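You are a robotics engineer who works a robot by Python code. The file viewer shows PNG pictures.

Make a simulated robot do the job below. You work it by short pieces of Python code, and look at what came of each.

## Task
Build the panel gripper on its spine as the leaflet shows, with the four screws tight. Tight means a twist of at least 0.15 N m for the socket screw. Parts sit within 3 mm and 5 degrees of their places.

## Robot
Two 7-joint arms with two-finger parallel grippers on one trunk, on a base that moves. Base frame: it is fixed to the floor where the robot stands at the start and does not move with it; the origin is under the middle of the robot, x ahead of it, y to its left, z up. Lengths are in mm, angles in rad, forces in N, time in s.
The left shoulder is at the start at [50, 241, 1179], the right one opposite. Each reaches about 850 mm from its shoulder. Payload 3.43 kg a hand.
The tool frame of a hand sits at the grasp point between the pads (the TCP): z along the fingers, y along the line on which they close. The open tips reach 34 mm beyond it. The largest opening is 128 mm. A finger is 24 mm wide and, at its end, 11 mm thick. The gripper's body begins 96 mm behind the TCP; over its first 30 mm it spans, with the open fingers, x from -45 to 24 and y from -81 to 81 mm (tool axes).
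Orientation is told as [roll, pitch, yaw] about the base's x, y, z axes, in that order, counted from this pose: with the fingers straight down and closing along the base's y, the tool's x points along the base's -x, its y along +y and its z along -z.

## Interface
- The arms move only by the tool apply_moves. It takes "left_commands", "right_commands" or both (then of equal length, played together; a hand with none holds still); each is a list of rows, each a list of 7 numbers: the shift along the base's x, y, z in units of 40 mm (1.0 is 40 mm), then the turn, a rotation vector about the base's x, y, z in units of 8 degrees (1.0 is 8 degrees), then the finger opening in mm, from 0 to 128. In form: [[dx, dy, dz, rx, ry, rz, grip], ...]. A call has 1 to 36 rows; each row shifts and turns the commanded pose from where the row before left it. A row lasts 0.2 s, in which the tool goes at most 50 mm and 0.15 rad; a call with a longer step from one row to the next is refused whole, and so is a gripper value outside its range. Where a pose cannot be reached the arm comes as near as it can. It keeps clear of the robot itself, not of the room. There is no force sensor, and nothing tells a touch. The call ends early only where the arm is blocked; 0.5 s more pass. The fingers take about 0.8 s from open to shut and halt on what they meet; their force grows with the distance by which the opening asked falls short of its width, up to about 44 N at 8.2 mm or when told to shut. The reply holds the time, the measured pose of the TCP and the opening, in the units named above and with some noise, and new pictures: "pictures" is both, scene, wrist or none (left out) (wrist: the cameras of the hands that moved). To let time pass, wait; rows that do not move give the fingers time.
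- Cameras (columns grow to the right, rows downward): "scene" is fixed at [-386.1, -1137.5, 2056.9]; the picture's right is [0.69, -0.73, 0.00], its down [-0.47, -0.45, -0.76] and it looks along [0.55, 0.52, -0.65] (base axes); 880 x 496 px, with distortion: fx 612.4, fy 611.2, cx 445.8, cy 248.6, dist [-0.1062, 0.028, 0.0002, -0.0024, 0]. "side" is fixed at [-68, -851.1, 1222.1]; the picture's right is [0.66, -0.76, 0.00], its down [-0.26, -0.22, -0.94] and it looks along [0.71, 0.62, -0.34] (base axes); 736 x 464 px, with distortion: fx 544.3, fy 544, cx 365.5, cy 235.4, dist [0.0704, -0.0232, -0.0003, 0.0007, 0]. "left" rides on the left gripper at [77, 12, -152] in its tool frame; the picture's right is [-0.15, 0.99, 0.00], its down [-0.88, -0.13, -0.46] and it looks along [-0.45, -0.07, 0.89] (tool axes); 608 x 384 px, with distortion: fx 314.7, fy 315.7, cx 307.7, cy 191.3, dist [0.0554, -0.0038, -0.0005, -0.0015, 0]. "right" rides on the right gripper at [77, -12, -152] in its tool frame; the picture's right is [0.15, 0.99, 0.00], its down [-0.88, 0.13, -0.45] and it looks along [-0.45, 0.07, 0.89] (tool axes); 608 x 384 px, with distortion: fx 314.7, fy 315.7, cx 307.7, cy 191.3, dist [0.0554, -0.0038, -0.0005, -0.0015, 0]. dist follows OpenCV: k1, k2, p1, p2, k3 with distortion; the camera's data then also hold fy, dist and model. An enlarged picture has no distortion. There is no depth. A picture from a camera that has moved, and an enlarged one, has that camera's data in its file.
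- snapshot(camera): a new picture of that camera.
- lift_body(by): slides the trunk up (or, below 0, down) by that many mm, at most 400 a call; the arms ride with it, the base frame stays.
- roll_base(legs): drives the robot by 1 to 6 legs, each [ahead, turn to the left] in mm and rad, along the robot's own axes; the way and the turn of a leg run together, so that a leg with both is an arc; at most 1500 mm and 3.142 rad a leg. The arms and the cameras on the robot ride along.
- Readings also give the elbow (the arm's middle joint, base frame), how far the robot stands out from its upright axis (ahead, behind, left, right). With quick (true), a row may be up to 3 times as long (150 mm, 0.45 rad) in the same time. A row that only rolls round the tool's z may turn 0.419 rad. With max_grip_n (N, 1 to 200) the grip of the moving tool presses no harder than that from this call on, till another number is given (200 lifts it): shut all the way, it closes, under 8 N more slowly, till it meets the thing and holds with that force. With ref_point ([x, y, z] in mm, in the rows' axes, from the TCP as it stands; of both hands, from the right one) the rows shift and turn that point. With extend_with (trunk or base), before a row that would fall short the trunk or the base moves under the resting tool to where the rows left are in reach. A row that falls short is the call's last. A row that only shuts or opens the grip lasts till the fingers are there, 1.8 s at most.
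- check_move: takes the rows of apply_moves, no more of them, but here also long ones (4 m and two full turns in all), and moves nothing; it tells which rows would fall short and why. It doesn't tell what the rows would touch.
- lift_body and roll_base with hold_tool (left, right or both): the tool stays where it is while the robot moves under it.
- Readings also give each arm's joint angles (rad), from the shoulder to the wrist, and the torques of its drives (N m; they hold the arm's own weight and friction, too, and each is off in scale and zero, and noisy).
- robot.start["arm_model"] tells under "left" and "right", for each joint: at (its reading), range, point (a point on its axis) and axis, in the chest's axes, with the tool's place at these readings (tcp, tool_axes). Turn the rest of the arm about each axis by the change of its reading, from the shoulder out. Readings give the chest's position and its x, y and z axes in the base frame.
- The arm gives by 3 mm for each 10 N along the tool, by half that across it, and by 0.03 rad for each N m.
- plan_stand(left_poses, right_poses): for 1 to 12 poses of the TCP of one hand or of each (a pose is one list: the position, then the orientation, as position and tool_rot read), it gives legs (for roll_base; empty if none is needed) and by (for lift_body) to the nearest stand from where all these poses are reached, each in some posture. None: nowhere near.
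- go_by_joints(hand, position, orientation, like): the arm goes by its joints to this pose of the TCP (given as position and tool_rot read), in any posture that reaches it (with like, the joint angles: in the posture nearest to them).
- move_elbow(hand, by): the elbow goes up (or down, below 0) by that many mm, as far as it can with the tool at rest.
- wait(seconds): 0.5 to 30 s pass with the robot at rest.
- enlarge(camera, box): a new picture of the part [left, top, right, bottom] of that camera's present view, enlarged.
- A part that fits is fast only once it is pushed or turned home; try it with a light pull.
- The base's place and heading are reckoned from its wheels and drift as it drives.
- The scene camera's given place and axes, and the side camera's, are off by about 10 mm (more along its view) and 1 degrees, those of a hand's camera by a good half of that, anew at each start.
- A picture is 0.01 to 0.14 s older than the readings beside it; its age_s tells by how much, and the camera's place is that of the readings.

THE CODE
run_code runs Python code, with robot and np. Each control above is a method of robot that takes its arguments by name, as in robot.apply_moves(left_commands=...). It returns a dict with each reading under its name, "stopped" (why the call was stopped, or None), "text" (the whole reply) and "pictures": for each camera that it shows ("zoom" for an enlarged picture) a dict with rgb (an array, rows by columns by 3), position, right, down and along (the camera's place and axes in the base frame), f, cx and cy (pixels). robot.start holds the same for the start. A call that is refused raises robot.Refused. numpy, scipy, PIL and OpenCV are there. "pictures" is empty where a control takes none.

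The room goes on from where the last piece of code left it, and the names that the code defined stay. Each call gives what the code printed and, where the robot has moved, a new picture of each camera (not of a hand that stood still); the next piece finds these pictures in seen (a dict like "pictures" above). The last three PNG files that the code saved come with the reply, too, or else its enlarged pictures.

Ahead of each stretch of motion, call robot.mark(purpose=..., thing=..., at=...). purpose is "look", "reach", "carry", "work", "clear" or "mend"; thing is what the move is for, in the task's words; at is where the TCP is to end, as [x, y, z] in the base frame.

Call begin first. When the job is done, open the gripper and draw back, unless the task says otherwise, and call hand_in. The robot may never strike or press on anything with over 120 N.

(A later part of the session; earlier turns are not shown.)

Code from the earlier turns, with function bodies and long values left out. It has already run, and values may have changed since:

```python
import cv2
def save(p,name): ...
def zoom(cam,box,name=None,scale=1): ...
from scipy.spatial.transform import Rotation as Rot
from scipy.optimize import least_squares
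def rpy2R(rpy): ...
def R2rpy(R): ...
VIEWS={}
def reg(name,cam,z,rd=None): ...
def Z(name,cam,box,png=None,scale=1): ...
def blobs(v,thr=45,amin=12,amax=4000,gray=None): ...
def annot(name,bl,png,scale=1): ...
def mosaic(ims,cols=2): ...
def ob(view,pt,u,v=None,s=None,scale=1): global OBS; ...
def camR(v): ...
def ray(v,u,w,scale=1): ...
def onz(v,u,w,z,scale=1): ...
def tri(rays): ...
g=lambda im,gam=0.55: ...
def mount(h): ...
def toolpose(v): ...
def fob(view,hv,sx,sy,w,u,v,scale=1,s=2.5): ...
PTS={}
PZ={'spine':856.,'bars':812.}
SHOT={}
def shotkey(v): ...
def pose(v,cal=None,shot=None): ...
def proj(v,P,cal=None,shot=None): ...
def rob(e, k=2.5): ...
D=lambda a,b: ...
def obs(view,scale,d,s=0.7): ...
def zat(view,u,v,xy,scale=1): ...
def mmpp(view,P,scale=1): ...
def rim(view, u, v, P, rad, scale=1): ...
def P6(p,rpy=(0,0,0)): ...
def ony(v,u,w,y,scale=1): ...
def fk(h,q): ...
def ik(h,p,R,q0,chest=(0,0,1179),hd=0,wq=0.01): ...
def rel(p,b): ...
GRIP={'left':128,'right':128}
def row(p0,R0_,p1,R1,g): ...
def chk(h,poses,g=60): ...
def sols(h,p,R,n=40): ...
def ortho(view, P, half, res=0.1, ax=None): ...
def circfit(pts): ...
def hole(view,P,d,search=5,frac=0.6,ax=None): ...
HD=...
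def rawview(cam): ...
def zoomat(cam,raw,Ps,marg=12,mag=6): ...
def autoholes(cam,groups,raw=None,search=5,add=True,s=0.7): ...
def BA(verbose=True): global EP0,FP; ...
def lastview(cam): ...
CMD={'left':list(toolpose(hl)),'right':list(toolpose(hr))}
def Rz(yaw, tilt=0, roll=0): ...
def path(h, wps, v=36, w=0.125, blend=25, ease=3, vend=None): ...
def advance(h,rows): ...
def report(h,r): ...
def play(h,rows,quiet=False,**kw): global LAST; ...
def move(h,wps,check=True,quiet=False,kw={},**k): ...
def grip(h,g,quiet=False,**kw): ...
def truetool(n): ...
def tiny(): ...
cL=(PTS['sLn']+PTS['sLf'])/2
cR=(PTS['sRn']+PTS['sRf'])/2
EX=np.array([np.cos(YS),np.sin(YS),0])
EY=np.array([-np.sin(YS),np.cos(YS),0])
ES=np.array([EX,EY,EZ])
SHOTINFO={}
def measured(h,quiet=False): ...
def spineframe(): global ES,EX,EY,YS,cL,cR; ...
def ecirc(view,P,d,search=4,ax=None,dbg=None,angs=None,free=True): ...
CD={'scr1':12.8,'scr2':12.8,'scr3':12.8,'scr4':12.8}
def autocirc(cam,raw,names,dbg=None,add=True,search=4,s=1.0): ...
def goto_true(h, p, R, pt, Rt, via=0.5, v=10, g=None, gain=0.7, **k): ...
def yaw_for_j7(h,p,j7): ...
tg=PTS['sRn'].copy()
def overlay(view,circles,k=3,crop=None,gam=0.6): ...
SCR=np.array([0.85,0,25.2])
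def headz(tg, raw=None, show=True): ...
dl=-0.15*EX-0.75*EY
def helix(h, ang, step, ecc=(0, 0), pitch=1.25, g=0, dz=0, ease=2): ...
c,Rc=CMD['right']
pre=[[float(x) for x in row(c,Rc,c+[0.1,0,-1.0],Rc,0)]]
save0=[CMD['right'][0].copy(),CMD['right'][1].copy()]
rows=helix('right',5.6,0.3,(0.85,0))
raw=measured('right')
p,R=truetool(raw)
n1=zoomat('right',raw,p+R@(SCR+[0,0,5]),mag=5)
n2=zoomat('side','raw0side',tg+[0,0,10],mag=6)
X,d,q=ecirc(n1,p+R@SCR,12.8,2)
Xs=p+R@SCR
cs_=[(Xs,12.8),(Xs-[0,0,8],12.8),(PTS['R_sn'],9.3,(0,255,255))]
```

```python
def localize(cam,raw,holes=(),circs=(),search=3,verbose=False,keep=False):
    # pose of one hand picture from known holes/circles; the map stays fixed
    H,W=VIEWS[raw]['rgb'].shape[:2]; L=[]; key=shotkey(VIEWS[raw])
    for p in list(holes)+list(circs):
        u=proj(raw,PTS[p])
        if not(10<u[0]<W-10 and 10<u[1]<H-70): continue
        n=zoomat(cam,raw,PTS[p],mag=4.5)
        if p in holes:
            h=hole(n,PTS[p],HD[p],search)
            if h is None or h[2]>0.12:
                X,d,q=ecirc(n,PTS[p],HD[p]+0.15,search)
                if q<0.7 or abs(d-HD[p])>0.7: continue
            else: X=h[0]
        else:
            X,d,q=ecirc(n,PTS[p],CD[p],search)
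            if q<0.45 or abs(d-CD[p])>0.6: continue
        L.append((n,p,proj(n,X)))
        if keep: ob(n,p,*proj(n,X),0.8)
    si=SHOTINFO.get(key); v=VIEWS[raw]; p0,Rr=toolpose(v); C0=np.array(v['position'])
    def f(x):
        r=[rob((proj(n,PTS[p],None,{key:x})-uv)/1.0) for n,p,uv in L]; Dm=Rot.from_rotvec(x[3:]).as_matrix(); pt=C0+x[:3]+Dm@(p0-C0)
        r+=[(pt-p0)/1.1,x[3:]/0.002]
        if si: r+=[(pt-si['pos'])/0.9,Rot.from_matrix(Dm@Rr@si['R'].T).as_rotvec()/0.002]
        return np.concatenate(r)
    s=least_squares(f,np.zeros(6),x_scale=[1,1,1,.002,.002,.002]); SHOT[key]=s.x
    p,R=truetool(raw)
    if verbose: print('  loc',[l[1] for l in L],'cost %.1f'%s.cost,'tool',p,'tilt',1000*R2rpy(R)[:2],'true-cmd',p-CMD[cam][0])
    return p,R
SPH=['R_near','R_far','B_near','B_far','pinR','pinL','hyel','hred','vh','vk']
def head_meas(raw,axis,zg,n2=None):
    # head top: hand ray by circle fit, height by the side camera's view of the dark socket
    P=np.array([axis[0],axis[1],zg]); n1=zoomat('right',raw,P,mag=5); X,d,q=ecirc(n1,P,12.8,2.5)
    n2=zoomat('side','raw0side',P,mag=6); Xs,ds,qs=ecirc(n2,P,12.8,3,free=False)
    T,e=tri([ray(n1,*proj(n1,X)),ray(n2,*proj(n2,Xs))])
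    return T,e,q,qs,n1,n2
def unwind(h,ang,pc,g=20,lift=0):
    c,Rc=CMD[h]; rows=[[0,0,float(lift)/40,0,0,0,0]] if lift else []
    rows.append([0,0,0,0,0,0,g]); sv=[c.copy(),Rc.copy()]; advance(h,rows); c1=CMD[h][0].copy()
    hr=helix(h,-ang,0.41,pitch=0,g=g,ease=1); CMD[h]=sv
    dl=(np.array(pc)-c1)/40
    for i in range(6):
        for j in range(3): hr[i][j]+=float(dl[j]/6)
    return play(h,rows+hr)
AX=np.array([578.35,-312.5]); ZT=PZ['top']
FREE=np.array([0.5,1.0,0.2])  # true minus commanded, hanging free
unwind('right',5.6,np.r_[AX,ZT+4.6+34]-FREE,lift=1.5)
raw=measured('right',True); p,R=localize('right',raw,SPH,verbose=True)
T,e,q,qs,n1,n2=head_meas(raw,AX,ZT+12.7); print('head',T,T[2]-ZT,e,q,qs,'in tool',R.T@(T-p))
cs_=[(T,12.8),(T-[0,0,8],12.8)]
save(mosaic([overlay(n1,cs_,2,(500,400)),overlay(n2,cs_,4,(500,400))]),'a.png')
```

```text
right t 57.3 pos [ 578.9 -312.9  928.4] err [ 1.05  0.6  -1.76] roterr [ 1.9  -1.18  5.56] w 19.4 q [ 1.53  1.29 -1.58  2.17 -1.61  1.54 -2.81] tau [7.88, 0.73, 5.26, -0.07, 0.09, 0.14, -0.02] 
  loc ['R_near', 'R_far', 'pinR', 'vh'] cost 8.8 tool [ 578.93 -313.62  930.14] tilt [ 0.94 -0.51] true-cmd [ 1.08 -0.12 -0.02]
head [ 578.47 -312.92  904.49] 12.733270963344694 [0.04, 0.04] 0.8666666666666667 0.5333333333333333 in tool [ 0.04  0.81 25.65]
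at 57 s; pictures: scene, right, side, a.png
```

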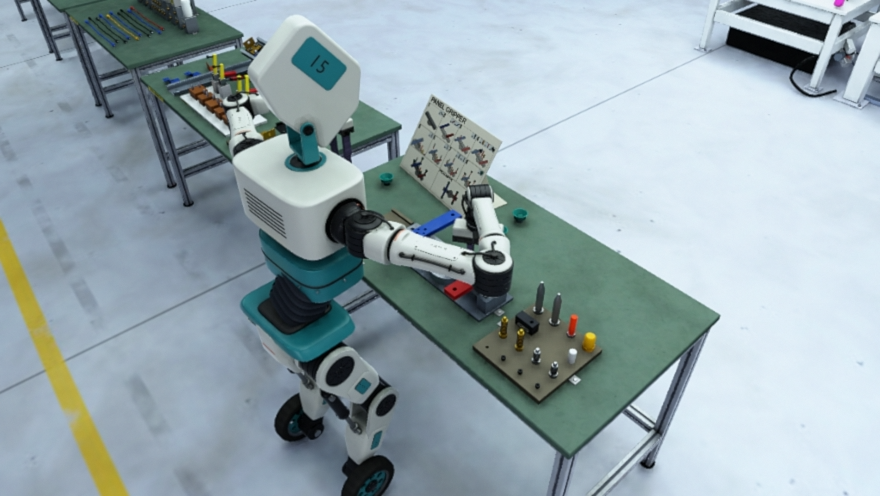

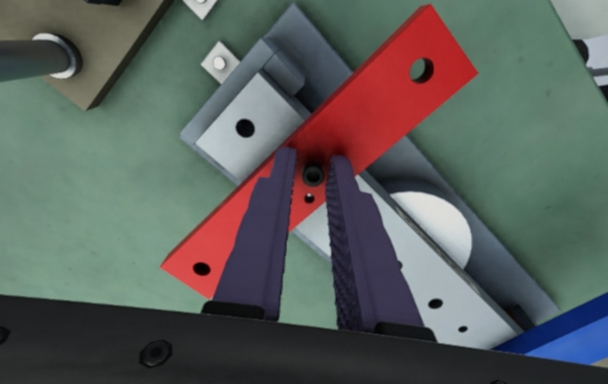

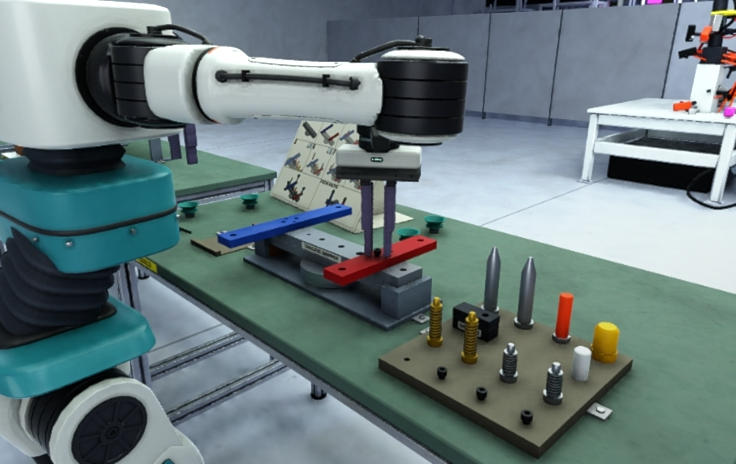

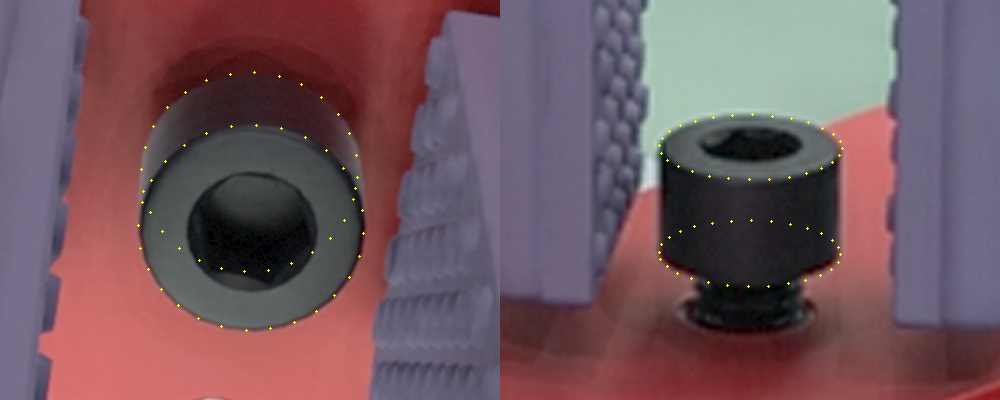

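```python
def stroke(h,corr,ang=5.6,step=0.4,ease=1,pitch=1.25):
    c,Rc=CMD[h]; sv=[c.copy(),Rc.copy()]; pre=[]
    if np.linalg.norm(corr)>0.35: pre.append([float(x) for x in np.r_[np.array(corr)/40,0,0,0,GRIP[h]]])
    pre.append([0,0,0,0,0,0,0]); gs=GRIP[h]; advance(h,pre); rows=helix(h,ang,step,pitch=pitch,ease=ease); CMD[h]=sv; GRIP[h]=gs
    return play(h,pre+rows)
def look_head(AX,zg,show=False):
    raw=measured('right',True); p,R=localize('right',raw,SPH,verbose=True)
    T,e,q,qs,n1,n2=head_meas(raw,AX,zg); et=R.T@(T-p); print('  head',T,'h %.2f'%(T[2]-ZT),e,'q %.2f %.2f'%(q,qs),'in tool',et,'tips %.2f'%(p[2]-34-ZT))
    cs_=[(T,12.8),(T-[0,0,8],12.8)]
    save(mosaic([overlay(n1,cs_,2,(400,330)),overlay(n2,cs_,4,(400,330))]),'a.png')
    return T,p,R
def corr_for(T,p,R,tips,gain=0.65):
    d=T-p; d[2]=0; d*=gain; d[2]=(ZT+tips+34-p[2])*0.8; return d
for i in range(2):
    hb=T[2]-ZT-8
    stroke('right',corr_for(T,p,R,max(hb-0.3,2.4)))
    hb2=hb-1.1; c=CMD['right'][0]
    unwind('right',5.6,c+[0,0,max(0,2.4-(max(hb-0.3,2.4)-1.1))])
    T,p,R=look_head(T,T[2]-1.1)
```

```text
right t 61.4 pos [ 578.2 -312.8  928.8] err [ 0.65  0.24 -0.28] roterr [-4.71  1.68 -5.63] w 11.9 q [ 1.47  1.28 -1.51  2.18 -1.62  1.55  2.81] tau [6.31, 0.89, 4.45, 0.2, 0.02, 0.18, 0.0] 
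right t 65.4 pos [ 577.4 -312.5  928.1] err [-0.15  0.54 -0.98] roterr [ 2.94 -2.89  1.56] w 19.8 q [ 1.52  1.29 -1.58  2.18 -1.61  1.53 -2.8 ] tau [8.06, 0.54, 5.27, 0.25, -0.03, 0.15, -0.05] 
  loc ['R_near', 'R_far', 'pinR', 'vh'] cost 41.7 tool [ 577.79 -312.98  928.84] tilt [ 1.02 -1.96] true-cmd [ 0.24  0.07 -0.24]
  head [ 578.54 -312.89  903.29] h 11.53 [0.02, 0.02] q 0.85 0.47 in tool [-0.63 -0.34 25.55] tips 3.08
right t 69.4 pos [ 578.5 -311.8  927.1] err [ 0.46  1.19 -0.99] roterr [ 1.55 -1.61 -3.63] w 11.6 q [ 1.53  1.29 -1.58  2.18 -1.61  1.53  2.8 ] tau [8.17, 1.13, 5.68, -1.19, -0.46, 0.74, 0.0] 
right t 73.4 pos [ 579.6 -312.7  927.4] err [ 1.56  0.29 -0.96] roterr [1.51 3.27 3.55] w 19.5 q [ 1.56  1.29 -1.61  2.17 -1.6   1.52 -2.81] tau [7.46, -0.7, 5.18, -0.3, -0.01, 0.07, -0.04] 
  loc ['R_near', 'R_far', 'pinR', 'vh'] cost 17.3 tool [ 578.55 -313.68  927.79] tilt [3.59 1.74] true-cmd [ 0.51 -0.69 -0.57]
  head [ 578.6  -312.86  902.2 ] h 10.44 [0.06, 0.06] q 0.86 0.48 in tool [-0.51  0.58 25.59] tips 2.03
at 73 s; pictures: scene, side, a.png
```

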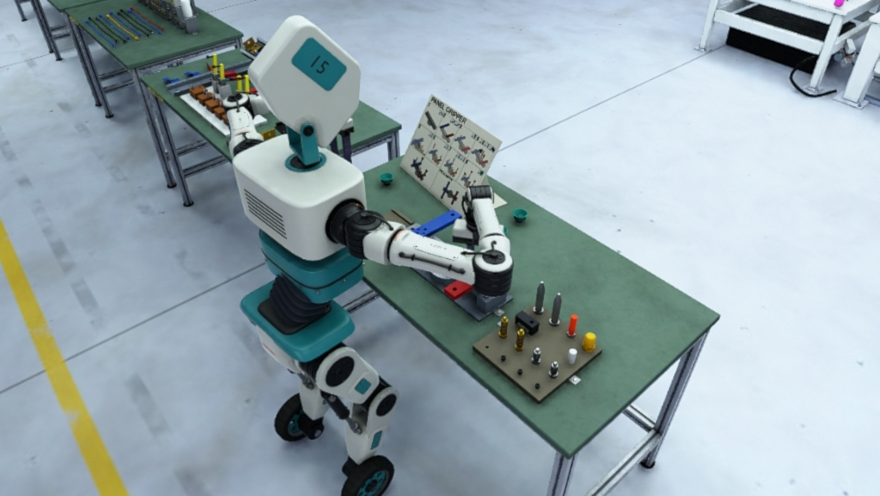

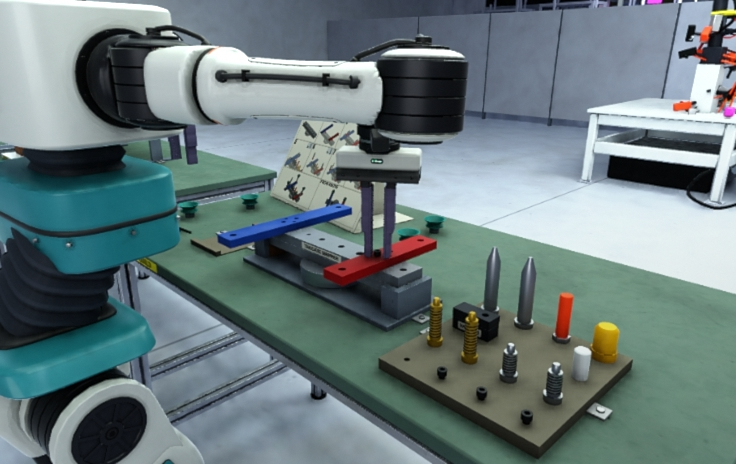

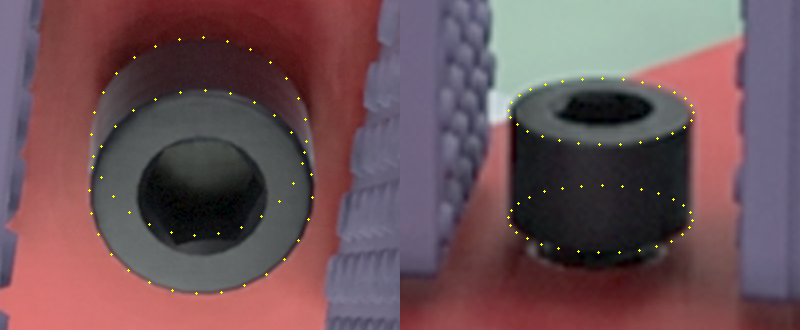

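```python
SPH=['pinR','pinL','hyel','hred','vh','vk']
def barcheck(raw=None,which='RB'):
    for w_,c_,L in(('R',cR,95),('B',cL,130)):
        if w_ not in which: continue
        o={}
        for k,s in(('near',-L),('far',L)):
            P=c_+s*EX; P[2]=ZT; n=zoomat('side','raw0side',P); b=hole(n,P,12.3,5,0.55); t='' if b is None else 'side %s'%(ES@(b[0]-P))[:2]
            if raw:
                u=proj(raw,P)
                if 10<u[0]<598 and 10<u[1]<300:
                    n=zoomat(VIEWS[raw]['cam'],raw,P,mag=4.5); X,d,q=ecirc(n,P,12.5,5)
                    if q>0.6: t+=' hand %s q%.2f'%((ES@(X-P))[:2],q); o[k]=X
            print('  bar',w_,k,t)
raw=lastraw=[n for n in VIEWS if n.startswith('right_raw')][-1]
p,R=localize('right',raw,SPH,verbose=True); barcheck(raw)
tiny()
```

```text
loc ['pinR', 'vh'] cost 14.0 tool [ 578.67 -313.71  927.42] tilt [3.94 0.54] true-cmd [ 0.63 -0.72 -0.94]
  bar R near side [0.55 0.38] hand [ 0.4  -0.14] q0.86
  bar R far side [0.59 0.32] hand [0.04 0.54] q0.85
  bar B near side [-0.05  0.64]
  bar B far side [0.19 0.77]
at 73 s; pictures: none, as the robot has not moved
```

```python
SPH=['R_near','R_far','pinR','pinL','hyel','hred','vh','vk']
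T,p,R=look_head(T,T[2])
for i in range(2):
    stroke('right',corr_for(T,p,R,2.4,0.5))
    c=CMD['right'][0]
    unwind('right',5.6,c+[0,0,1.1])
    T,p,R=look_head(T,T[2]-1.1)
```

```text
loc ['R_near', 'R_far', 'pinR', 'vh'] cost 17.1 tool [ 578.55 -313.67  927.77] tilt [3.63 1.73] true-cmd [ 0.51 -0.68 -0.59]
  head [ 578.59 -312.84  902.19] h 10.43 [0.05, 0.05] q 0.87 0.50 in tool [-0.51  0.59 25.58] tips 2.01
right t 77.5 pos [ 578.2 -311.5  925.7] err [ 0.14  1.08 -1.85] roterr [-0.12 -6.32 -2.64] w 11.5 q [ 1.52  1.29 -1.58  2.18 -1.62  1.53  2.81] tau [7.69, -0.23, 5.66, -0.16, -0.1, -0.06, 0.02] 
right t 81.5 pos [ 579.8 -311.4  927.6] err [ 1.74  1.18 -1.05] roterr [-0.72  3.08  3.55] w 19.7 q [ 1.52  1.28 -1.57  2.17 -1.61  1.54 -2.81] tau [7.39, 0.38, 5.31, -0.25, 0.07, -0.01, -0.05] 
  loc ['R_near', 'R_far', 'pinR', 'vh'] cost 36.1 tool [ 578.79 -312.62  928.12] tilt [1.75 3.94] true-cmd [ 0.73 -0.04 -0.53]
  head [ 578.61 -312.89  901.11] h 9.35 [0.06, 0.06] q 0.84 0.46 in tool [ 0.18 -0.19 27.01] tips 2.36
right t 85.3 pos [ 579.  -312.2  927.2] err [ 0.94  0.38 -0.34] roterr [-2.55 -1.21 -5.63] w 11.7 q [ 1.53  1.29 -1.59  2.18 -1.62  1.53  2.81] tau [7.4, -0.96, 5.23, -0.06, 0.1, -0.38, -0.01] 
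right t 89.3 pos [ 578.8 -312.3  927.4] err [ 0.74  0.28 -1.24] roterr [ 2.42 -2.04  0.56] w 19.8 q [ 1.56  1.29 -1.62  2.18 -1.61  1.52 -2.81] tau [7.15, 0.06, 5.05, 0.03, 0.08, 0.07, -0.06] 
  loc ['R_near', 'R_far', 'pinR', 'vh'] cost 5.3 tool [ 578.12 -313.1   927.28] tilt [ 0.86 -1.82] true-cmd [ 0.06 -0.52 -1.36]
  head [ 578.57 -312.82  899.84] h 8.08 [0.04, 0.04] q 0.85 0.39 in tool [-0.48 -0.02 27.44] tips 1.52
at 89 s; pictures: scene, side, a.png
```

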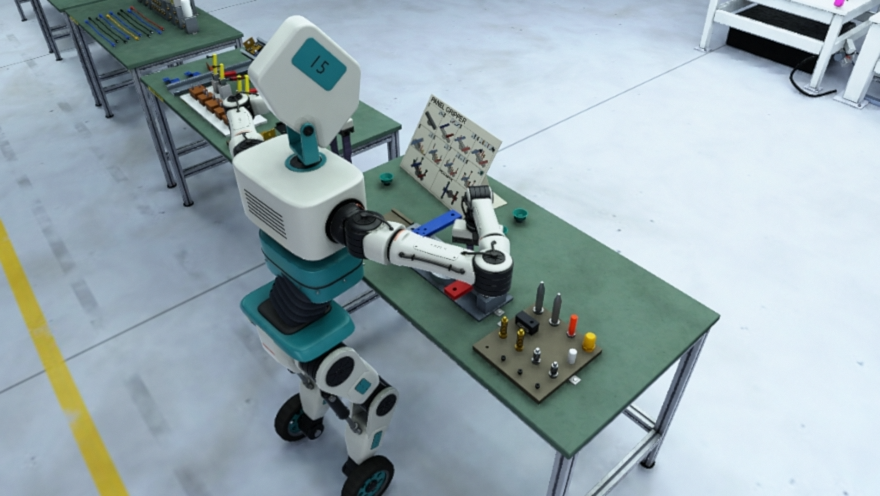

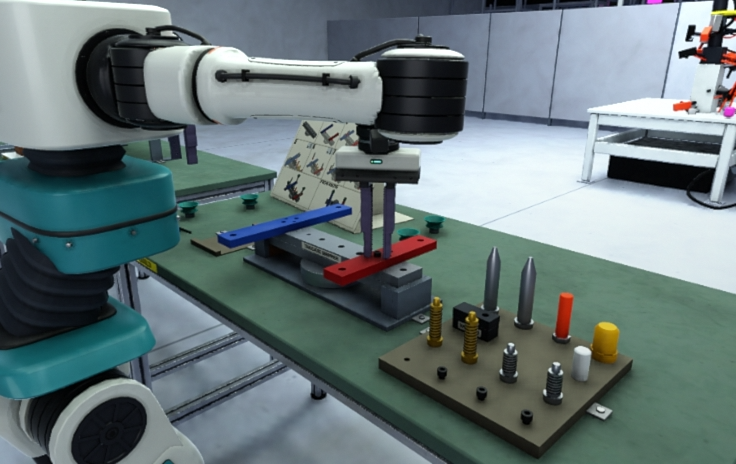

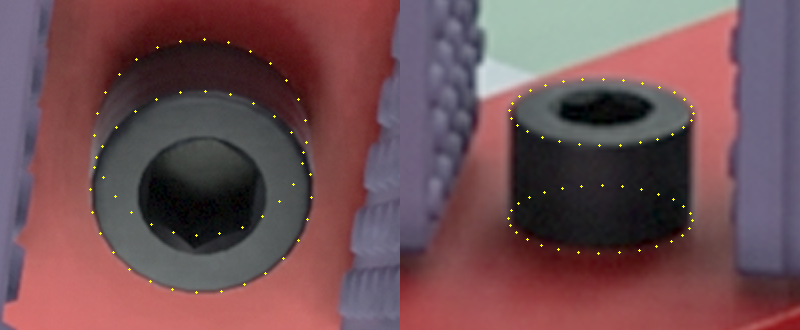

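```python
def hexpic(P=None):
    raw=rawview('right'); p,R=toolpose(raw); Pt=p+R@np.array([0,0,27.]); n=zoomat('right',raw,Pt,mag=6)
    im,_=ortho(n,Pt,9,0.06); return (255*np.clip(im/110.,0,1)**0.6).astype(np.uint8)
pics=[hexpic()]
d=corr_for(T,p,R,1.5,0.5); print(d)
play('right',[[0,0,0,0,0,0,0]]); pics.append(hexpic())
for i in range(5):
    r=play('right',helix('right',0.4,0.2,pitch=1.0,ease=0)); pics.append(hexpic())
    if abs(r['right_joint torques'][6])>0.2: break
save(mosaic(pics,4),'a.png')
```

```text
[ 0.23  0.14 -0.01]
right t 89.9 pos [ 578.8 -311.5  926. ] err [ 0.74  1.08 -2.64] roterr [0.85 0.52 2.56] w 11.1 q [ 1.56  1.29 -1.62  2.18 -1.61  1.52 -2.81] tau [7.59, 0.48, 4.82, -0.03, -0.1, 0.33, -0.02] 
right t 90.7 pos [ 578.8 -311.5  925.9] err [ 0.74  1.08 -2.68] roterr [ 3.42 -2.51  5.56] w 11.1 q [ 1.54  1.29 -1.6   2.18 -1.61  1.52 -2.4 ] tau [7.45, 0.59, 5.39, -0.25, -0.02, -0.05, 0.15] 
right t 91.5 pos [ 578.8 -311.5  925.9] err [ 0.74  1.08 -2.61] roterr [-1.22 -0.72  3.55] w 11.8 q [ 1.52  1.28 -1.58  2.18 -1.61  1.54 -2.  ] tau [7.69, 0.2, 5.13, -0.3, 0.22, 0.05, 0.24]
at 91 s; pictures: scene, right, side, a.png
```

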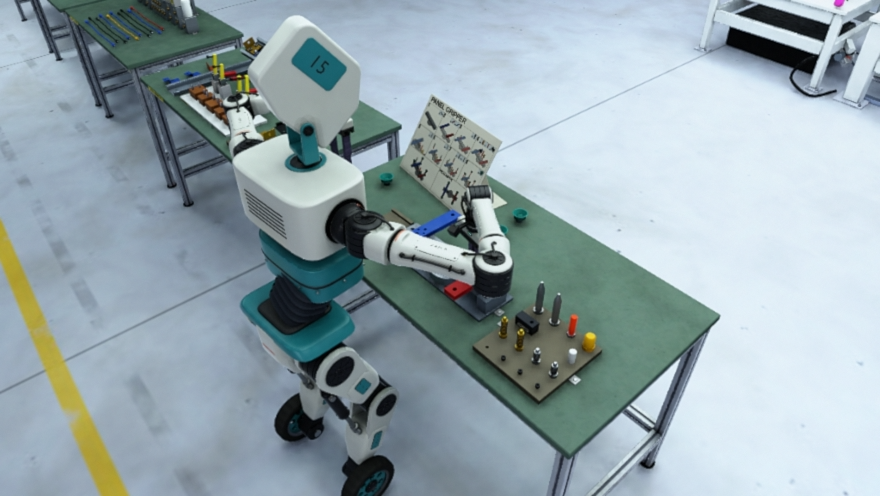

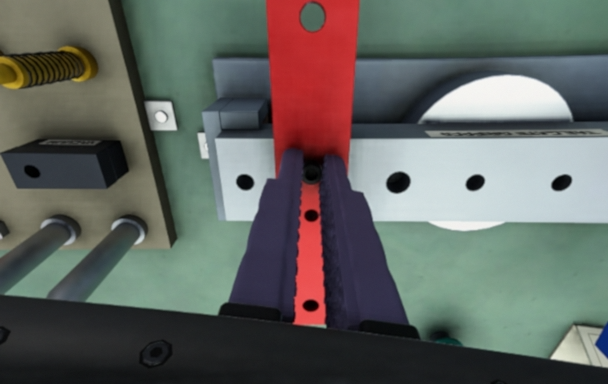

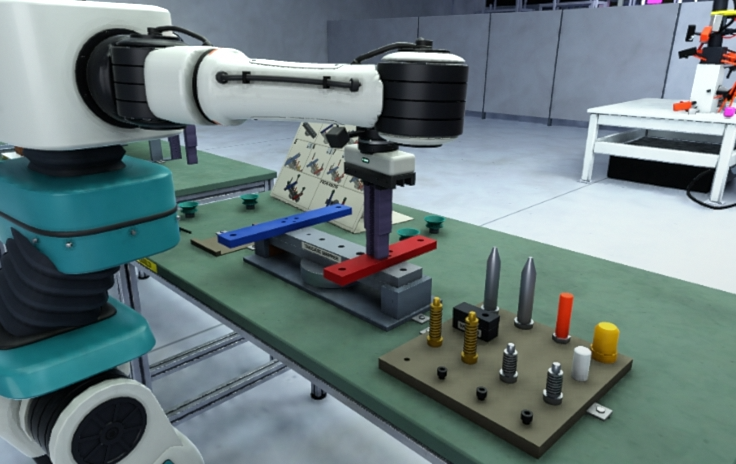

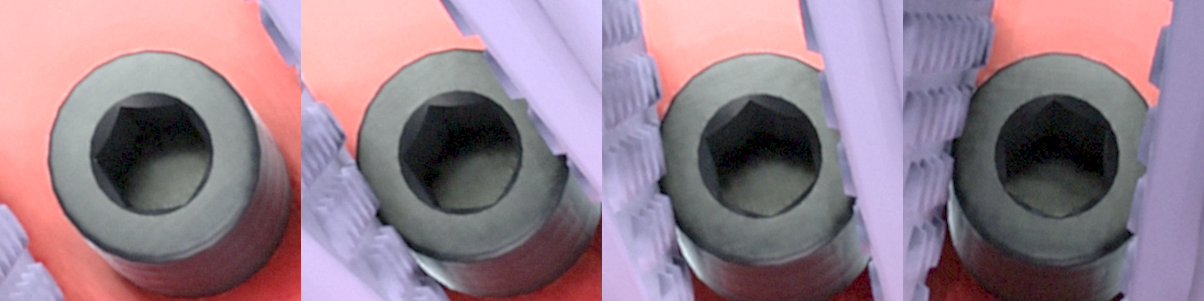

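```python
pics=[pics[-1]]
r=play('right',helix('right',0.4,0.2,pitch=0,ease=0)); pics.append(hexpic())
r=robot.wait(seconds=0.5); LAST=r; report('right',r)
save(mosaic(pics,4),'a.png')
raw=measured('right',True); p,R=localize('right',raw,['pinR','hyel','hred','vh'],verbose=True); print('tips',p[2]-34-ZT); barcheck(raw,'R')
```

```text
right t 92.7 pos [ 578.8 -311.6  926.1] err [ 0.74  0.98 -2.41] roterr [-0.55  4.21 -6.44] w 11.9 q [ 1.54  1.28 -1.6   2.17 -1.61  1.53 -1.59] tau [8.54, 0.46, 6.09, 0.0, 0.01, -0.01, -0.15] 
right t 93.2 pos [ 578.8 -311.6  926.1] err [ 0.74  0.98 -2.41] roterr [-0.55  4.21 -6.44] w 11.9 q [ 1.54  1.28 -1.6   2.17 -1.61  1.53 -1.59] tau [8.68, 0.61, 5.96, 0.13, 0.0, -0.09, -0.19] 
  loc ['hyel', 'hred', 'vh'] cost 2.4 tool [ 579.13 -312.35  927.16] tilt [-2.94  3.47] true-cmd [ 1.07  0.23 -1.35]
tips 1.398059286265493
  bar R near side [0.53 0.36] hand [0.32 0.28] q0.69
  bar R far side [0.58 0.35]
at 93 s; pictures: scene, right, side, a.png
```

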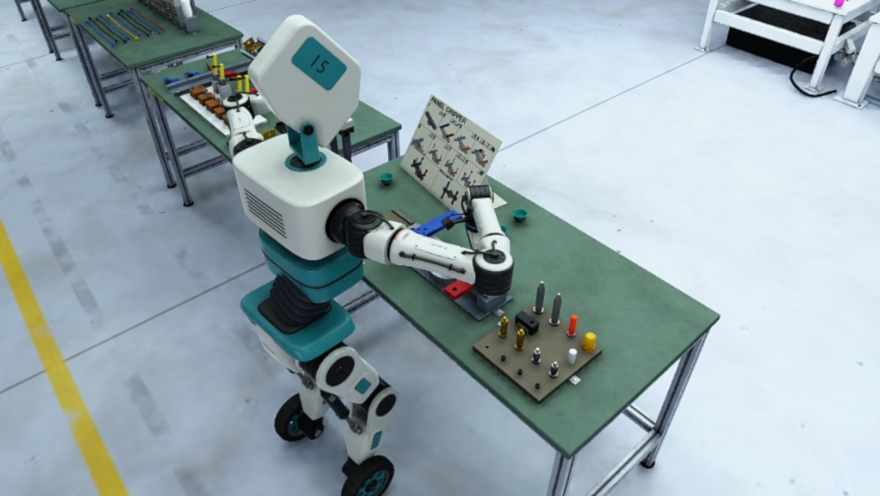

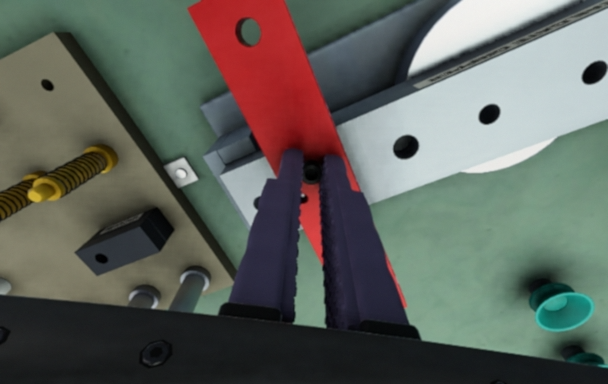

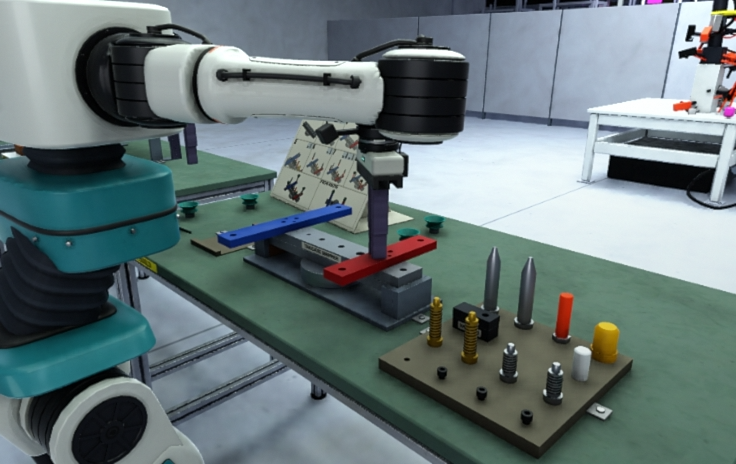

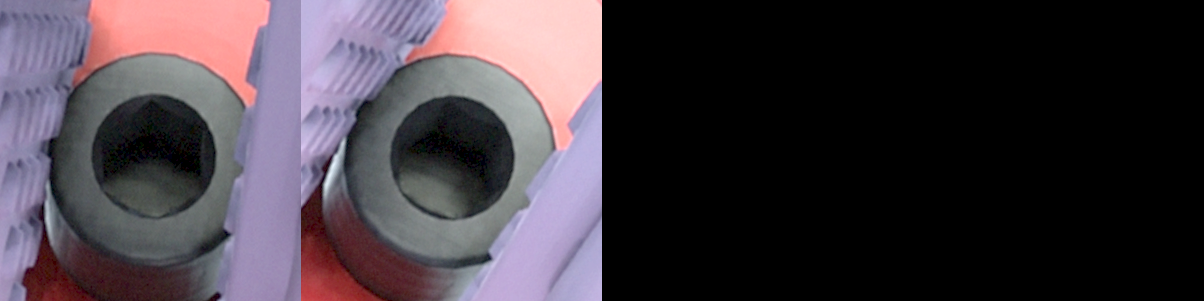

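```python
pics=[pics[-1]]
r=play('right',helix('right',0.03,0.03,pitch=0,ease=0)); pics.append(hexpic())
save(mosaic(pics,2),'a.png')
```

```text
right t 93.7 pos [ 578.8 -311.6  926.1] err [ 0.74  0.98 -2.41] roterr [0.96 4.37 2.56] w 11.9 q [ 1.54  1.28 -1.6   2.17 -1.61  1.53 -1.57] tau [9.04, 0.37, 6.82, -0.15, -0.04, 0.14, 0.09]
at 94 s; pictures: scene, side, a.png
```

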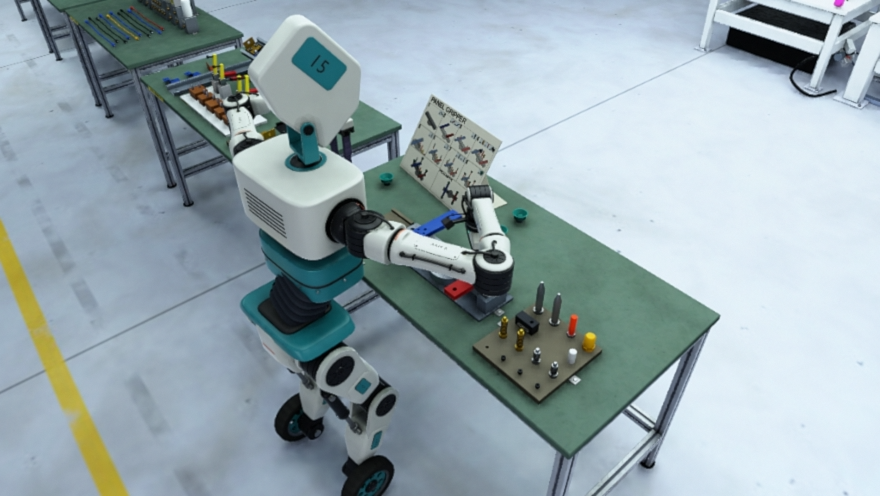

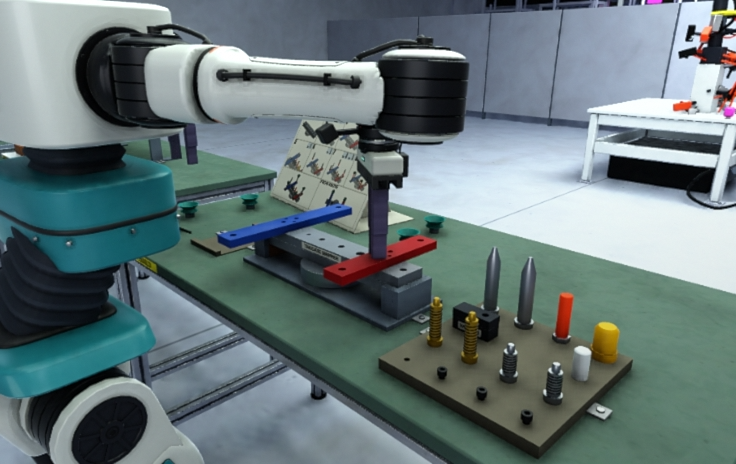

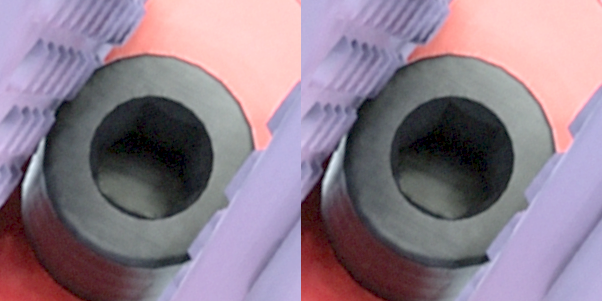

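```python
pics=[pics[-1]]
for i in range(2):
    r=play('right',helix('right',0.06,0.03,pitch=0,ease=0)); pics.append(hexpic())
save(mosaic(pics,3),'a.png')
```

```text
right t 94.3 pos [ 578.7 -311.5  926.2] err [ 0.64  1.08 -2.31] roterr [1.29 2.89 0.56] w 11.7 q [ 1.53  1.28 -1.59  2.17 -1.61  1.53 -1.51] tau [8.32, 0.36, 6.21, 0.11, 0.05, 0.06, 0.1] 
right t 94.9 pos [ 578.7 -311.5  926.2] err [ 0.64  1.08 -2.31] roterr [-0.68  2.13  2.56] w 11.6 q [ 1.53  1.28 -1.59  2.17 -1.61  1.53 -1.45] tau [7.86, -0.23, 5.9, 0.65, 0.44, 0.03, 0.13]
at 95 s; pictures: scene, right, side, a.png
```

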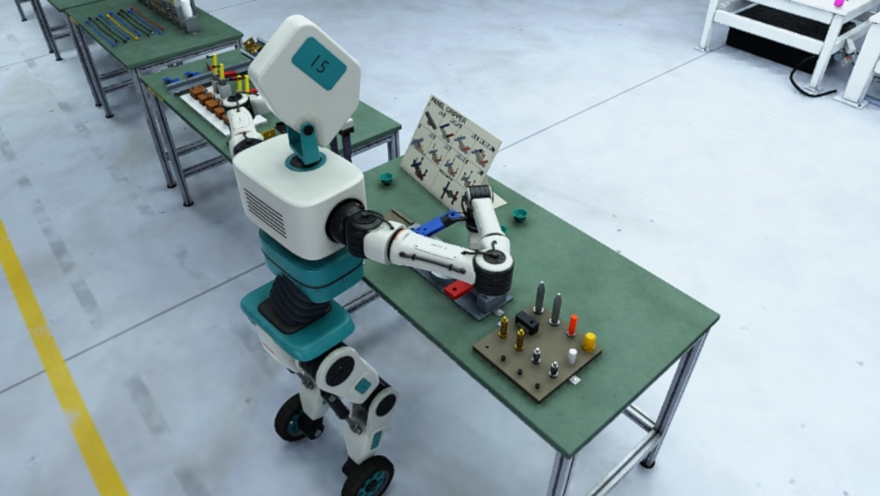

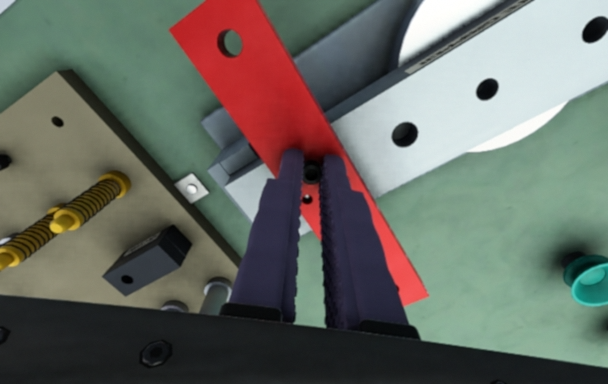

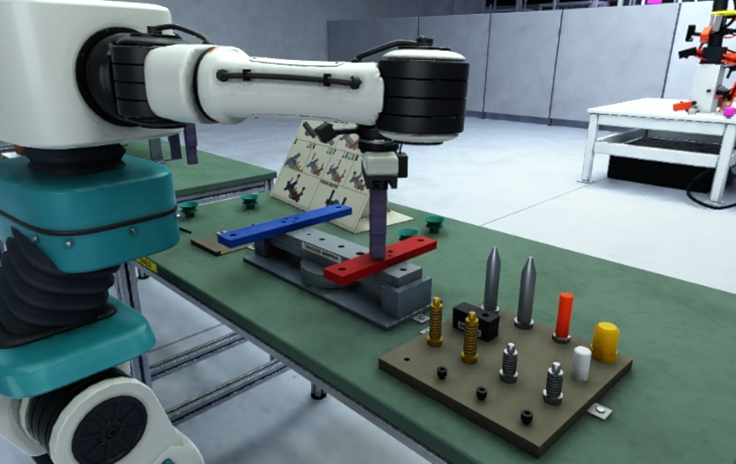

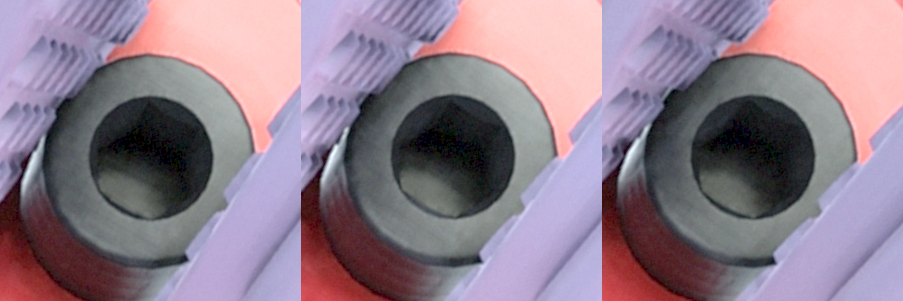

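```python
def hexangle(ret=False):
    raw=rawview('right'); p,R=toolpose(raw); Pt=p+R@np.array([0,0,27.]); acc=[]
    n=zoomat('right',raw,Pt,mag=6); X,d,q=ecirc(n,Pt,7.3,2.5)
    im,_=ortho(n,X,4.5,0.03); g_=im.astype(np.float32).mean(2); g_=cv2.GaussianBlur(g_,(0,0),2.5)
    lo,hi=np.percentile(g_,2),np.percentile(g_,45); return (255*np.clip((g_-lo)/(hi-lo),0,1)).astype(np.uint8)[...,None].repeat(3,2)
pics=[hexangle()]
for i in range(5):
    r=play('right',helix('right',0.12,0.06,pitch=0,ease=0)); pics.append(hexangle())
save(mosaic(pics,6),'a.png')
```

```text
right t 95.6 pos [ 578.5 -311.3  926.2] err [ 0.44  1.28 -2.31] roterr [0.56 4.21 8.56] w 11.2 q [ 1.52  1.28 -1.58  2.17 -1.61  1.53 -1.34] tau [8.15, 0.36, 6.06, -0.12, 0.08, 0.02, 0.14] 
right t 96.2 pos [ 578.7 -311.4  926.3] err [ 0.64  1.18 -2.21] roterr [3.95 1.17 5.55] w 11.2 q [ 1.52  1.29 -1.58  2.17 -1.61  1.53 -1.22] tau [8.19, 0.2, 5.94, -0.48, 0.06, 0.3, 0.18] 
right t 96.9 pos [ 578.6 -311.6  926.4] err [ 0.54  0.98 -2.11] roterr [3.27 2.51 1.56] w 11.2 q [ 1.51  1.29 -1.57  2.17 -1.61  1.53 -1.09] tau [8.22, 0.55, 6.1, 0.01, -0.09, 0.09, 0.18] 
right t 97.7 pos [ 578.6 -311.5  926.5] err [ 0.54  1.08 -2.01] roterr [ 0.29 -0.96  3.56] w 11.6 q [ 1.51  1.29 -1.57  2.18 -1.62  1.53 -0.97] tau [8.85, -0.07, 5.63, 0.15, 0.02, 0.16, 0.19] 
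right t 98.4 pos [ 578.6 -311.6  926.5] err [ 0.54  0.98 -2.01] roterr [ 0.34 -1.97  5.56] w 11.9 q [ 1.5   1.29 -1.56  2.18 -1.62  1.54 -0.85] tau [8.21, 0.52, 6.1, -0.22, 0.04, 0.04, 0.32]
at 98 s; pictures: scene, right, side, a.png
```

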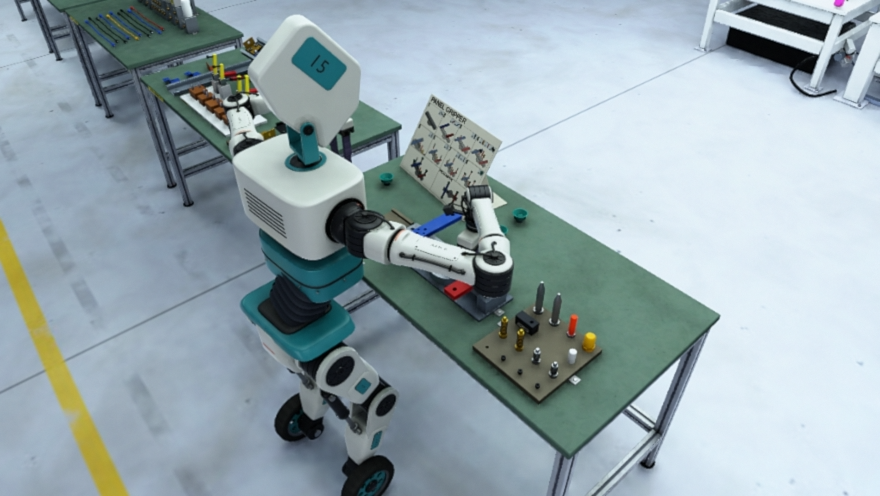

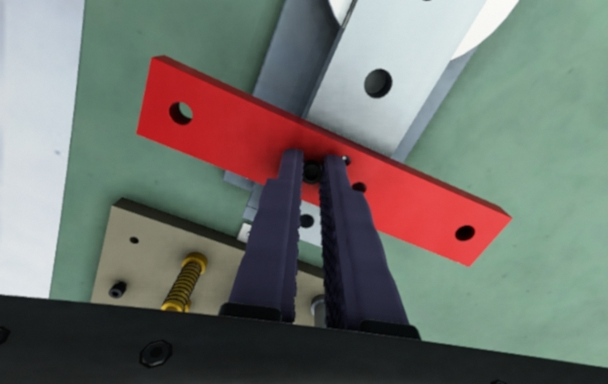

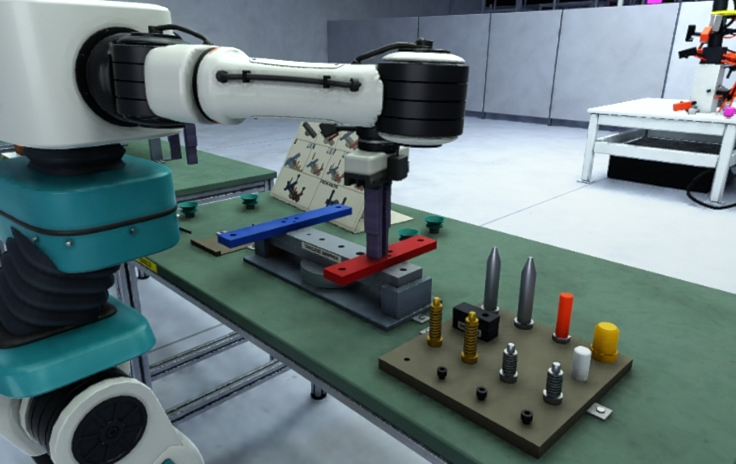

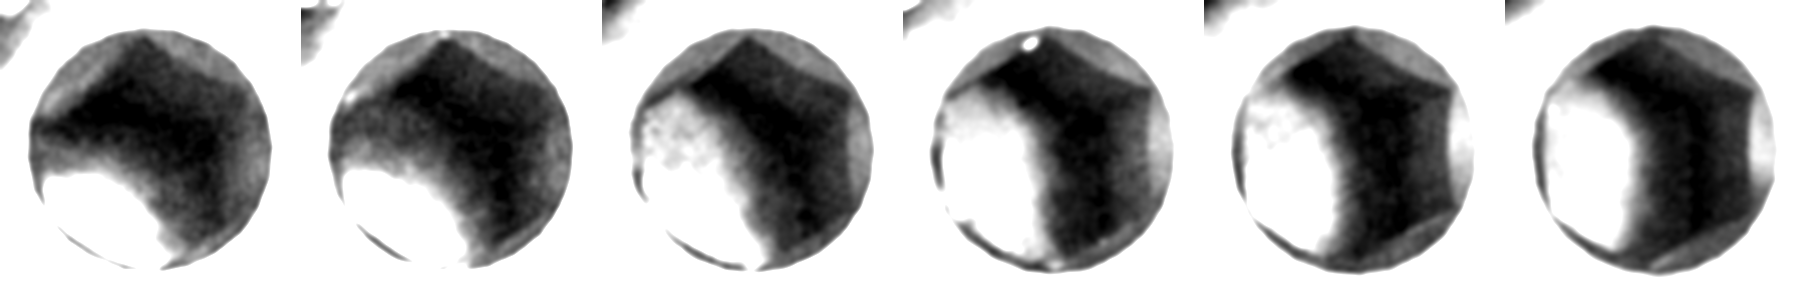

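```python
YT=-0.9
def release_and_goto(thing,nextthing,P,Rn,g_open,g_next,zsafe,lift=14,ztip=None,vdown=14):
    c,Rc=CMD['right']
    robot.mark(purpose='clear',thing=thing,at=[float(c[0]),float(c[1]),float(zsafe)])
    grip('right',g_open,True)
    robot.mark(purpose='reach',thing=nextthing,at=[float(x) for x in P])
    P=np.array(P,float)
    return move('right',[(c+[0,0,lift],Rc,g_open,12),([c[0],c[1],zsafe],Rc,g_open,26),([P[0],P[1],zsafe],Rn,g_next,36),(P+[0,0,22],Rn,g_next,28),(P,Rn,g_next,vdown)],blend=[4,30,45,6],w=0.14)
FT=np.array([0.8,-0.3,0.6])
def screw_look(name):
    raw=measured('right',True); rest=[s for s in ['scr1','scr2','scr3','scr4'] if s>=name]
    p,R=localize('right',raw,['pinR','R_near'],rest,verbose=True)
    n1=zoomat('right',raw,PTS[name],mag=5); X,d,q=ecirc(n1,PTS[name],12.8,3); print('  screw',X-PTS[name],d,q,'in tool',R.T@(X-p))
    n2=zoomat('side','raw0side',PTS[name]+[0,0,5],mag=6)
    save(mosaic([overlay(n1,[(X,12.8)],1,(400,330)),overlay(n2,[(X,12.8),(p+R@[0,0,34],24,(0,255,0))],2,(400,330))]),'a.png')
    return X,p,R
release_and_goto('screw','screw',PTS['scr2']+[0,0,25.7]-FT,Rz(YT),17.5,24,965)
X,p,R=screw_look('scr2')
```

```text
right t 103.6 pos [ 449.3 -527.5  853. ] err [-1.   -0.52 -1.77] roterr [-3.27  2.51 -2.  ] w 23.7 q [ 1.57  1.99 -1.88  2.05 -1.72  1.3  -2.15] tau [0.34, 0.18, 5.02, 0.49, 0.02, -0.03, -0.07] 
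  loc ['scr2', 'scr4'] cost 3.0 tool [ 450.03 -526.96  854.34] tilt [-4.68 -0.36] true-cmd [-0.28  0.02 -0.44]
  screw [ 0.03 -0.07  0.  ] 12.605575758327552 0.625 in tool [-0.99  0.74 24.66]
at 104 s; pictures: scene, right, side, a.png
```

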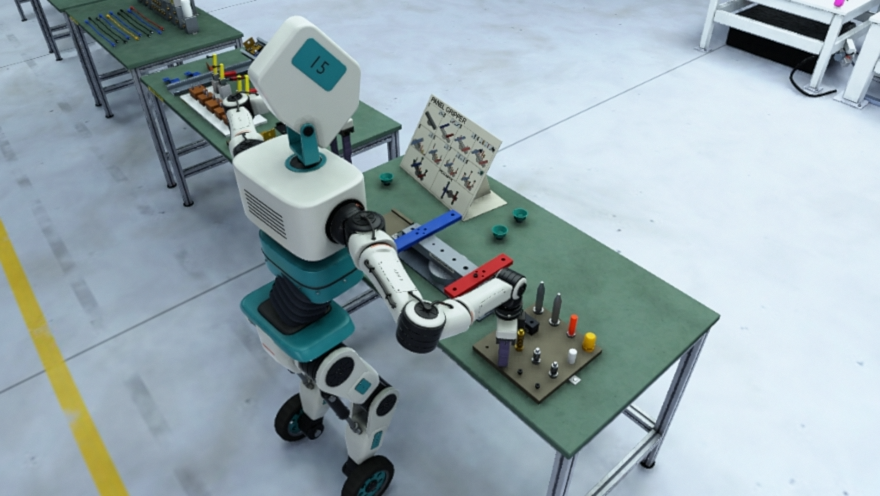

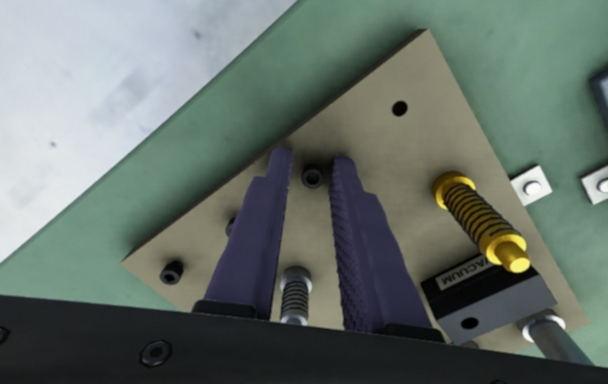

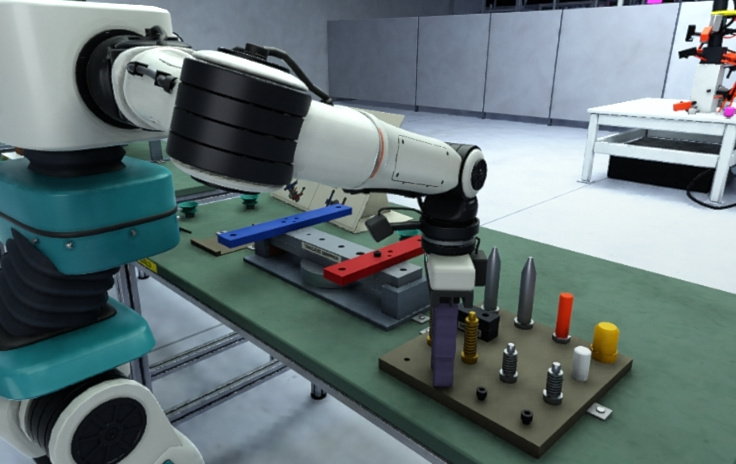

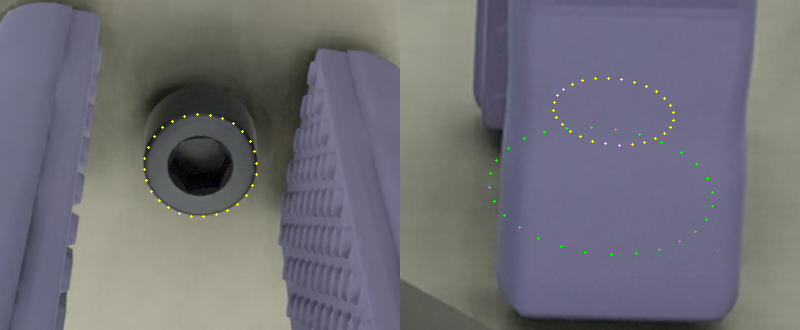

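```python
def centre_close(h,d,**kw):
    rows=[]
    if np.linalg.norm(d)>0.35: rows.append([float(x) for x in np.r_[np.array(d)/40,0,0,0,GRIP[h]]])
    return play(h,rows+[[0,0,0,0,0,0,0]],**kw)
def carry_screw(name,holename,thr):
    global SCR,tg,p,R,raw
    raw=measured('right',True); p,R=localize('right',raw,[],[s for s in ['scr1','scr2','scr3','scr4'] if s>=name])
    n1=zoomat('right',raw,PTS[name],mag=5); X,d,q=ecirc(n1,PTS[name],12.8,3); SCR=R.T@(X-p); print('  held',SCR,d,q)
    tg=PTS[thr].copy(); tg[2]=ZT
    yw,q1=yaw_for_j7('right',tg+[0,0,45],-2.88); Rt=Rz(yw); hov=tg+[0,0,29.4+5]-Rt@SCR-[0.5,0.7,0.2]
    robot.mark(purpose='carry',thing='screw',at=[float(hov[0]),float(hov[1]),float(hov[2]-21)])
    c=CMD['right'][0]
    move('right',[(c+[0,0,24],None,0,9),([c[0],c[1],978],None,0,26),([hov[0],hov[1],978],Rt,0,32),(hov,Rt,0,14)],blend=[4,45,18],w=0.14)
    return screw_hover(holename,thr)
def screw_hover(holename,thr):
    raw=measured('right',True); p,R=localize('right',raw,SPH,verbose=True)
    Ph=p+R@SCR; T,e,q,qs,n1,n2=head_meas(raw,Ph,Ph[2]); print('  head rel thread',ES@(T-PTS[thr])-[0,0,ZT-PTS[thr][2]],'rel bar hole',(ES@(T-PTS[holename]))[:2],e,'q %.2f %.2f'%(q,qs),'in tool',R.T@(T-p))
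    cs_=[(T,12.8),(T-[0,0,8],12.8),(T-[0,0,29.3],7.2,(0,255,0)),(PTS[holename],9.3,(0,255,255))]
    save(mosaic([overlay(n1,cs_,1.5,(400,480)),overlay(n2,cs_,3,(400,480))]),'a.png')
    return T,p,R
d=X-p; d[2]=0; d*=0.6; d[2]=0.5
centre_close('right',d)
T,p,R=carry_screw('scr2','R_sf','sRf')
```

```text
right t 104.7 pos [ 451.1 -526.   853.5] err [ 0.13  1.22 -1.77] roterr [-3.27  2.51 -2.  ] w 11.8 q [ 1.57  1.98 -1.88  2.05 -1.72  1.3  -2.15] tau [0.69, -0.84, 5.12, 0.46, 0.06, 0.08, -0.03] 
  held [-1.11 -0.23 24.46] 12.510323904305238 0.5312155389139505
right t 109.5 pos [ 609.5 -317.   949.7] err [ 0.62 -0.6  -0.72] roterr [-2.57 -5.23 -6.36] w 11.8 q [ 1.59  1.23 -1.57  2.06 -1.57  1.58 -2.88] tau [8.33, 0.07, 5.33, -0.46, -0.02, -0.02, -0.04] 
  loc ['R_near', 'R_far', 'pinR', 'hyel', 'hred', 'vh', 'vk'] cost 0.9 tool [ 609.28 -317.22  950.21] tilt [-5.51 -2.51] true-cmd [ 0.4  -0.82 -0.21]
  head rel thread [ 0.01 -1.86 34.73] rel bar hole [-0.21 -2.17] [0.01, 0.01] q 0.49 0.30 in tool [-0.83 -0.34 23.73]
at 109 s; pictures: scene, right, side, a.png
```

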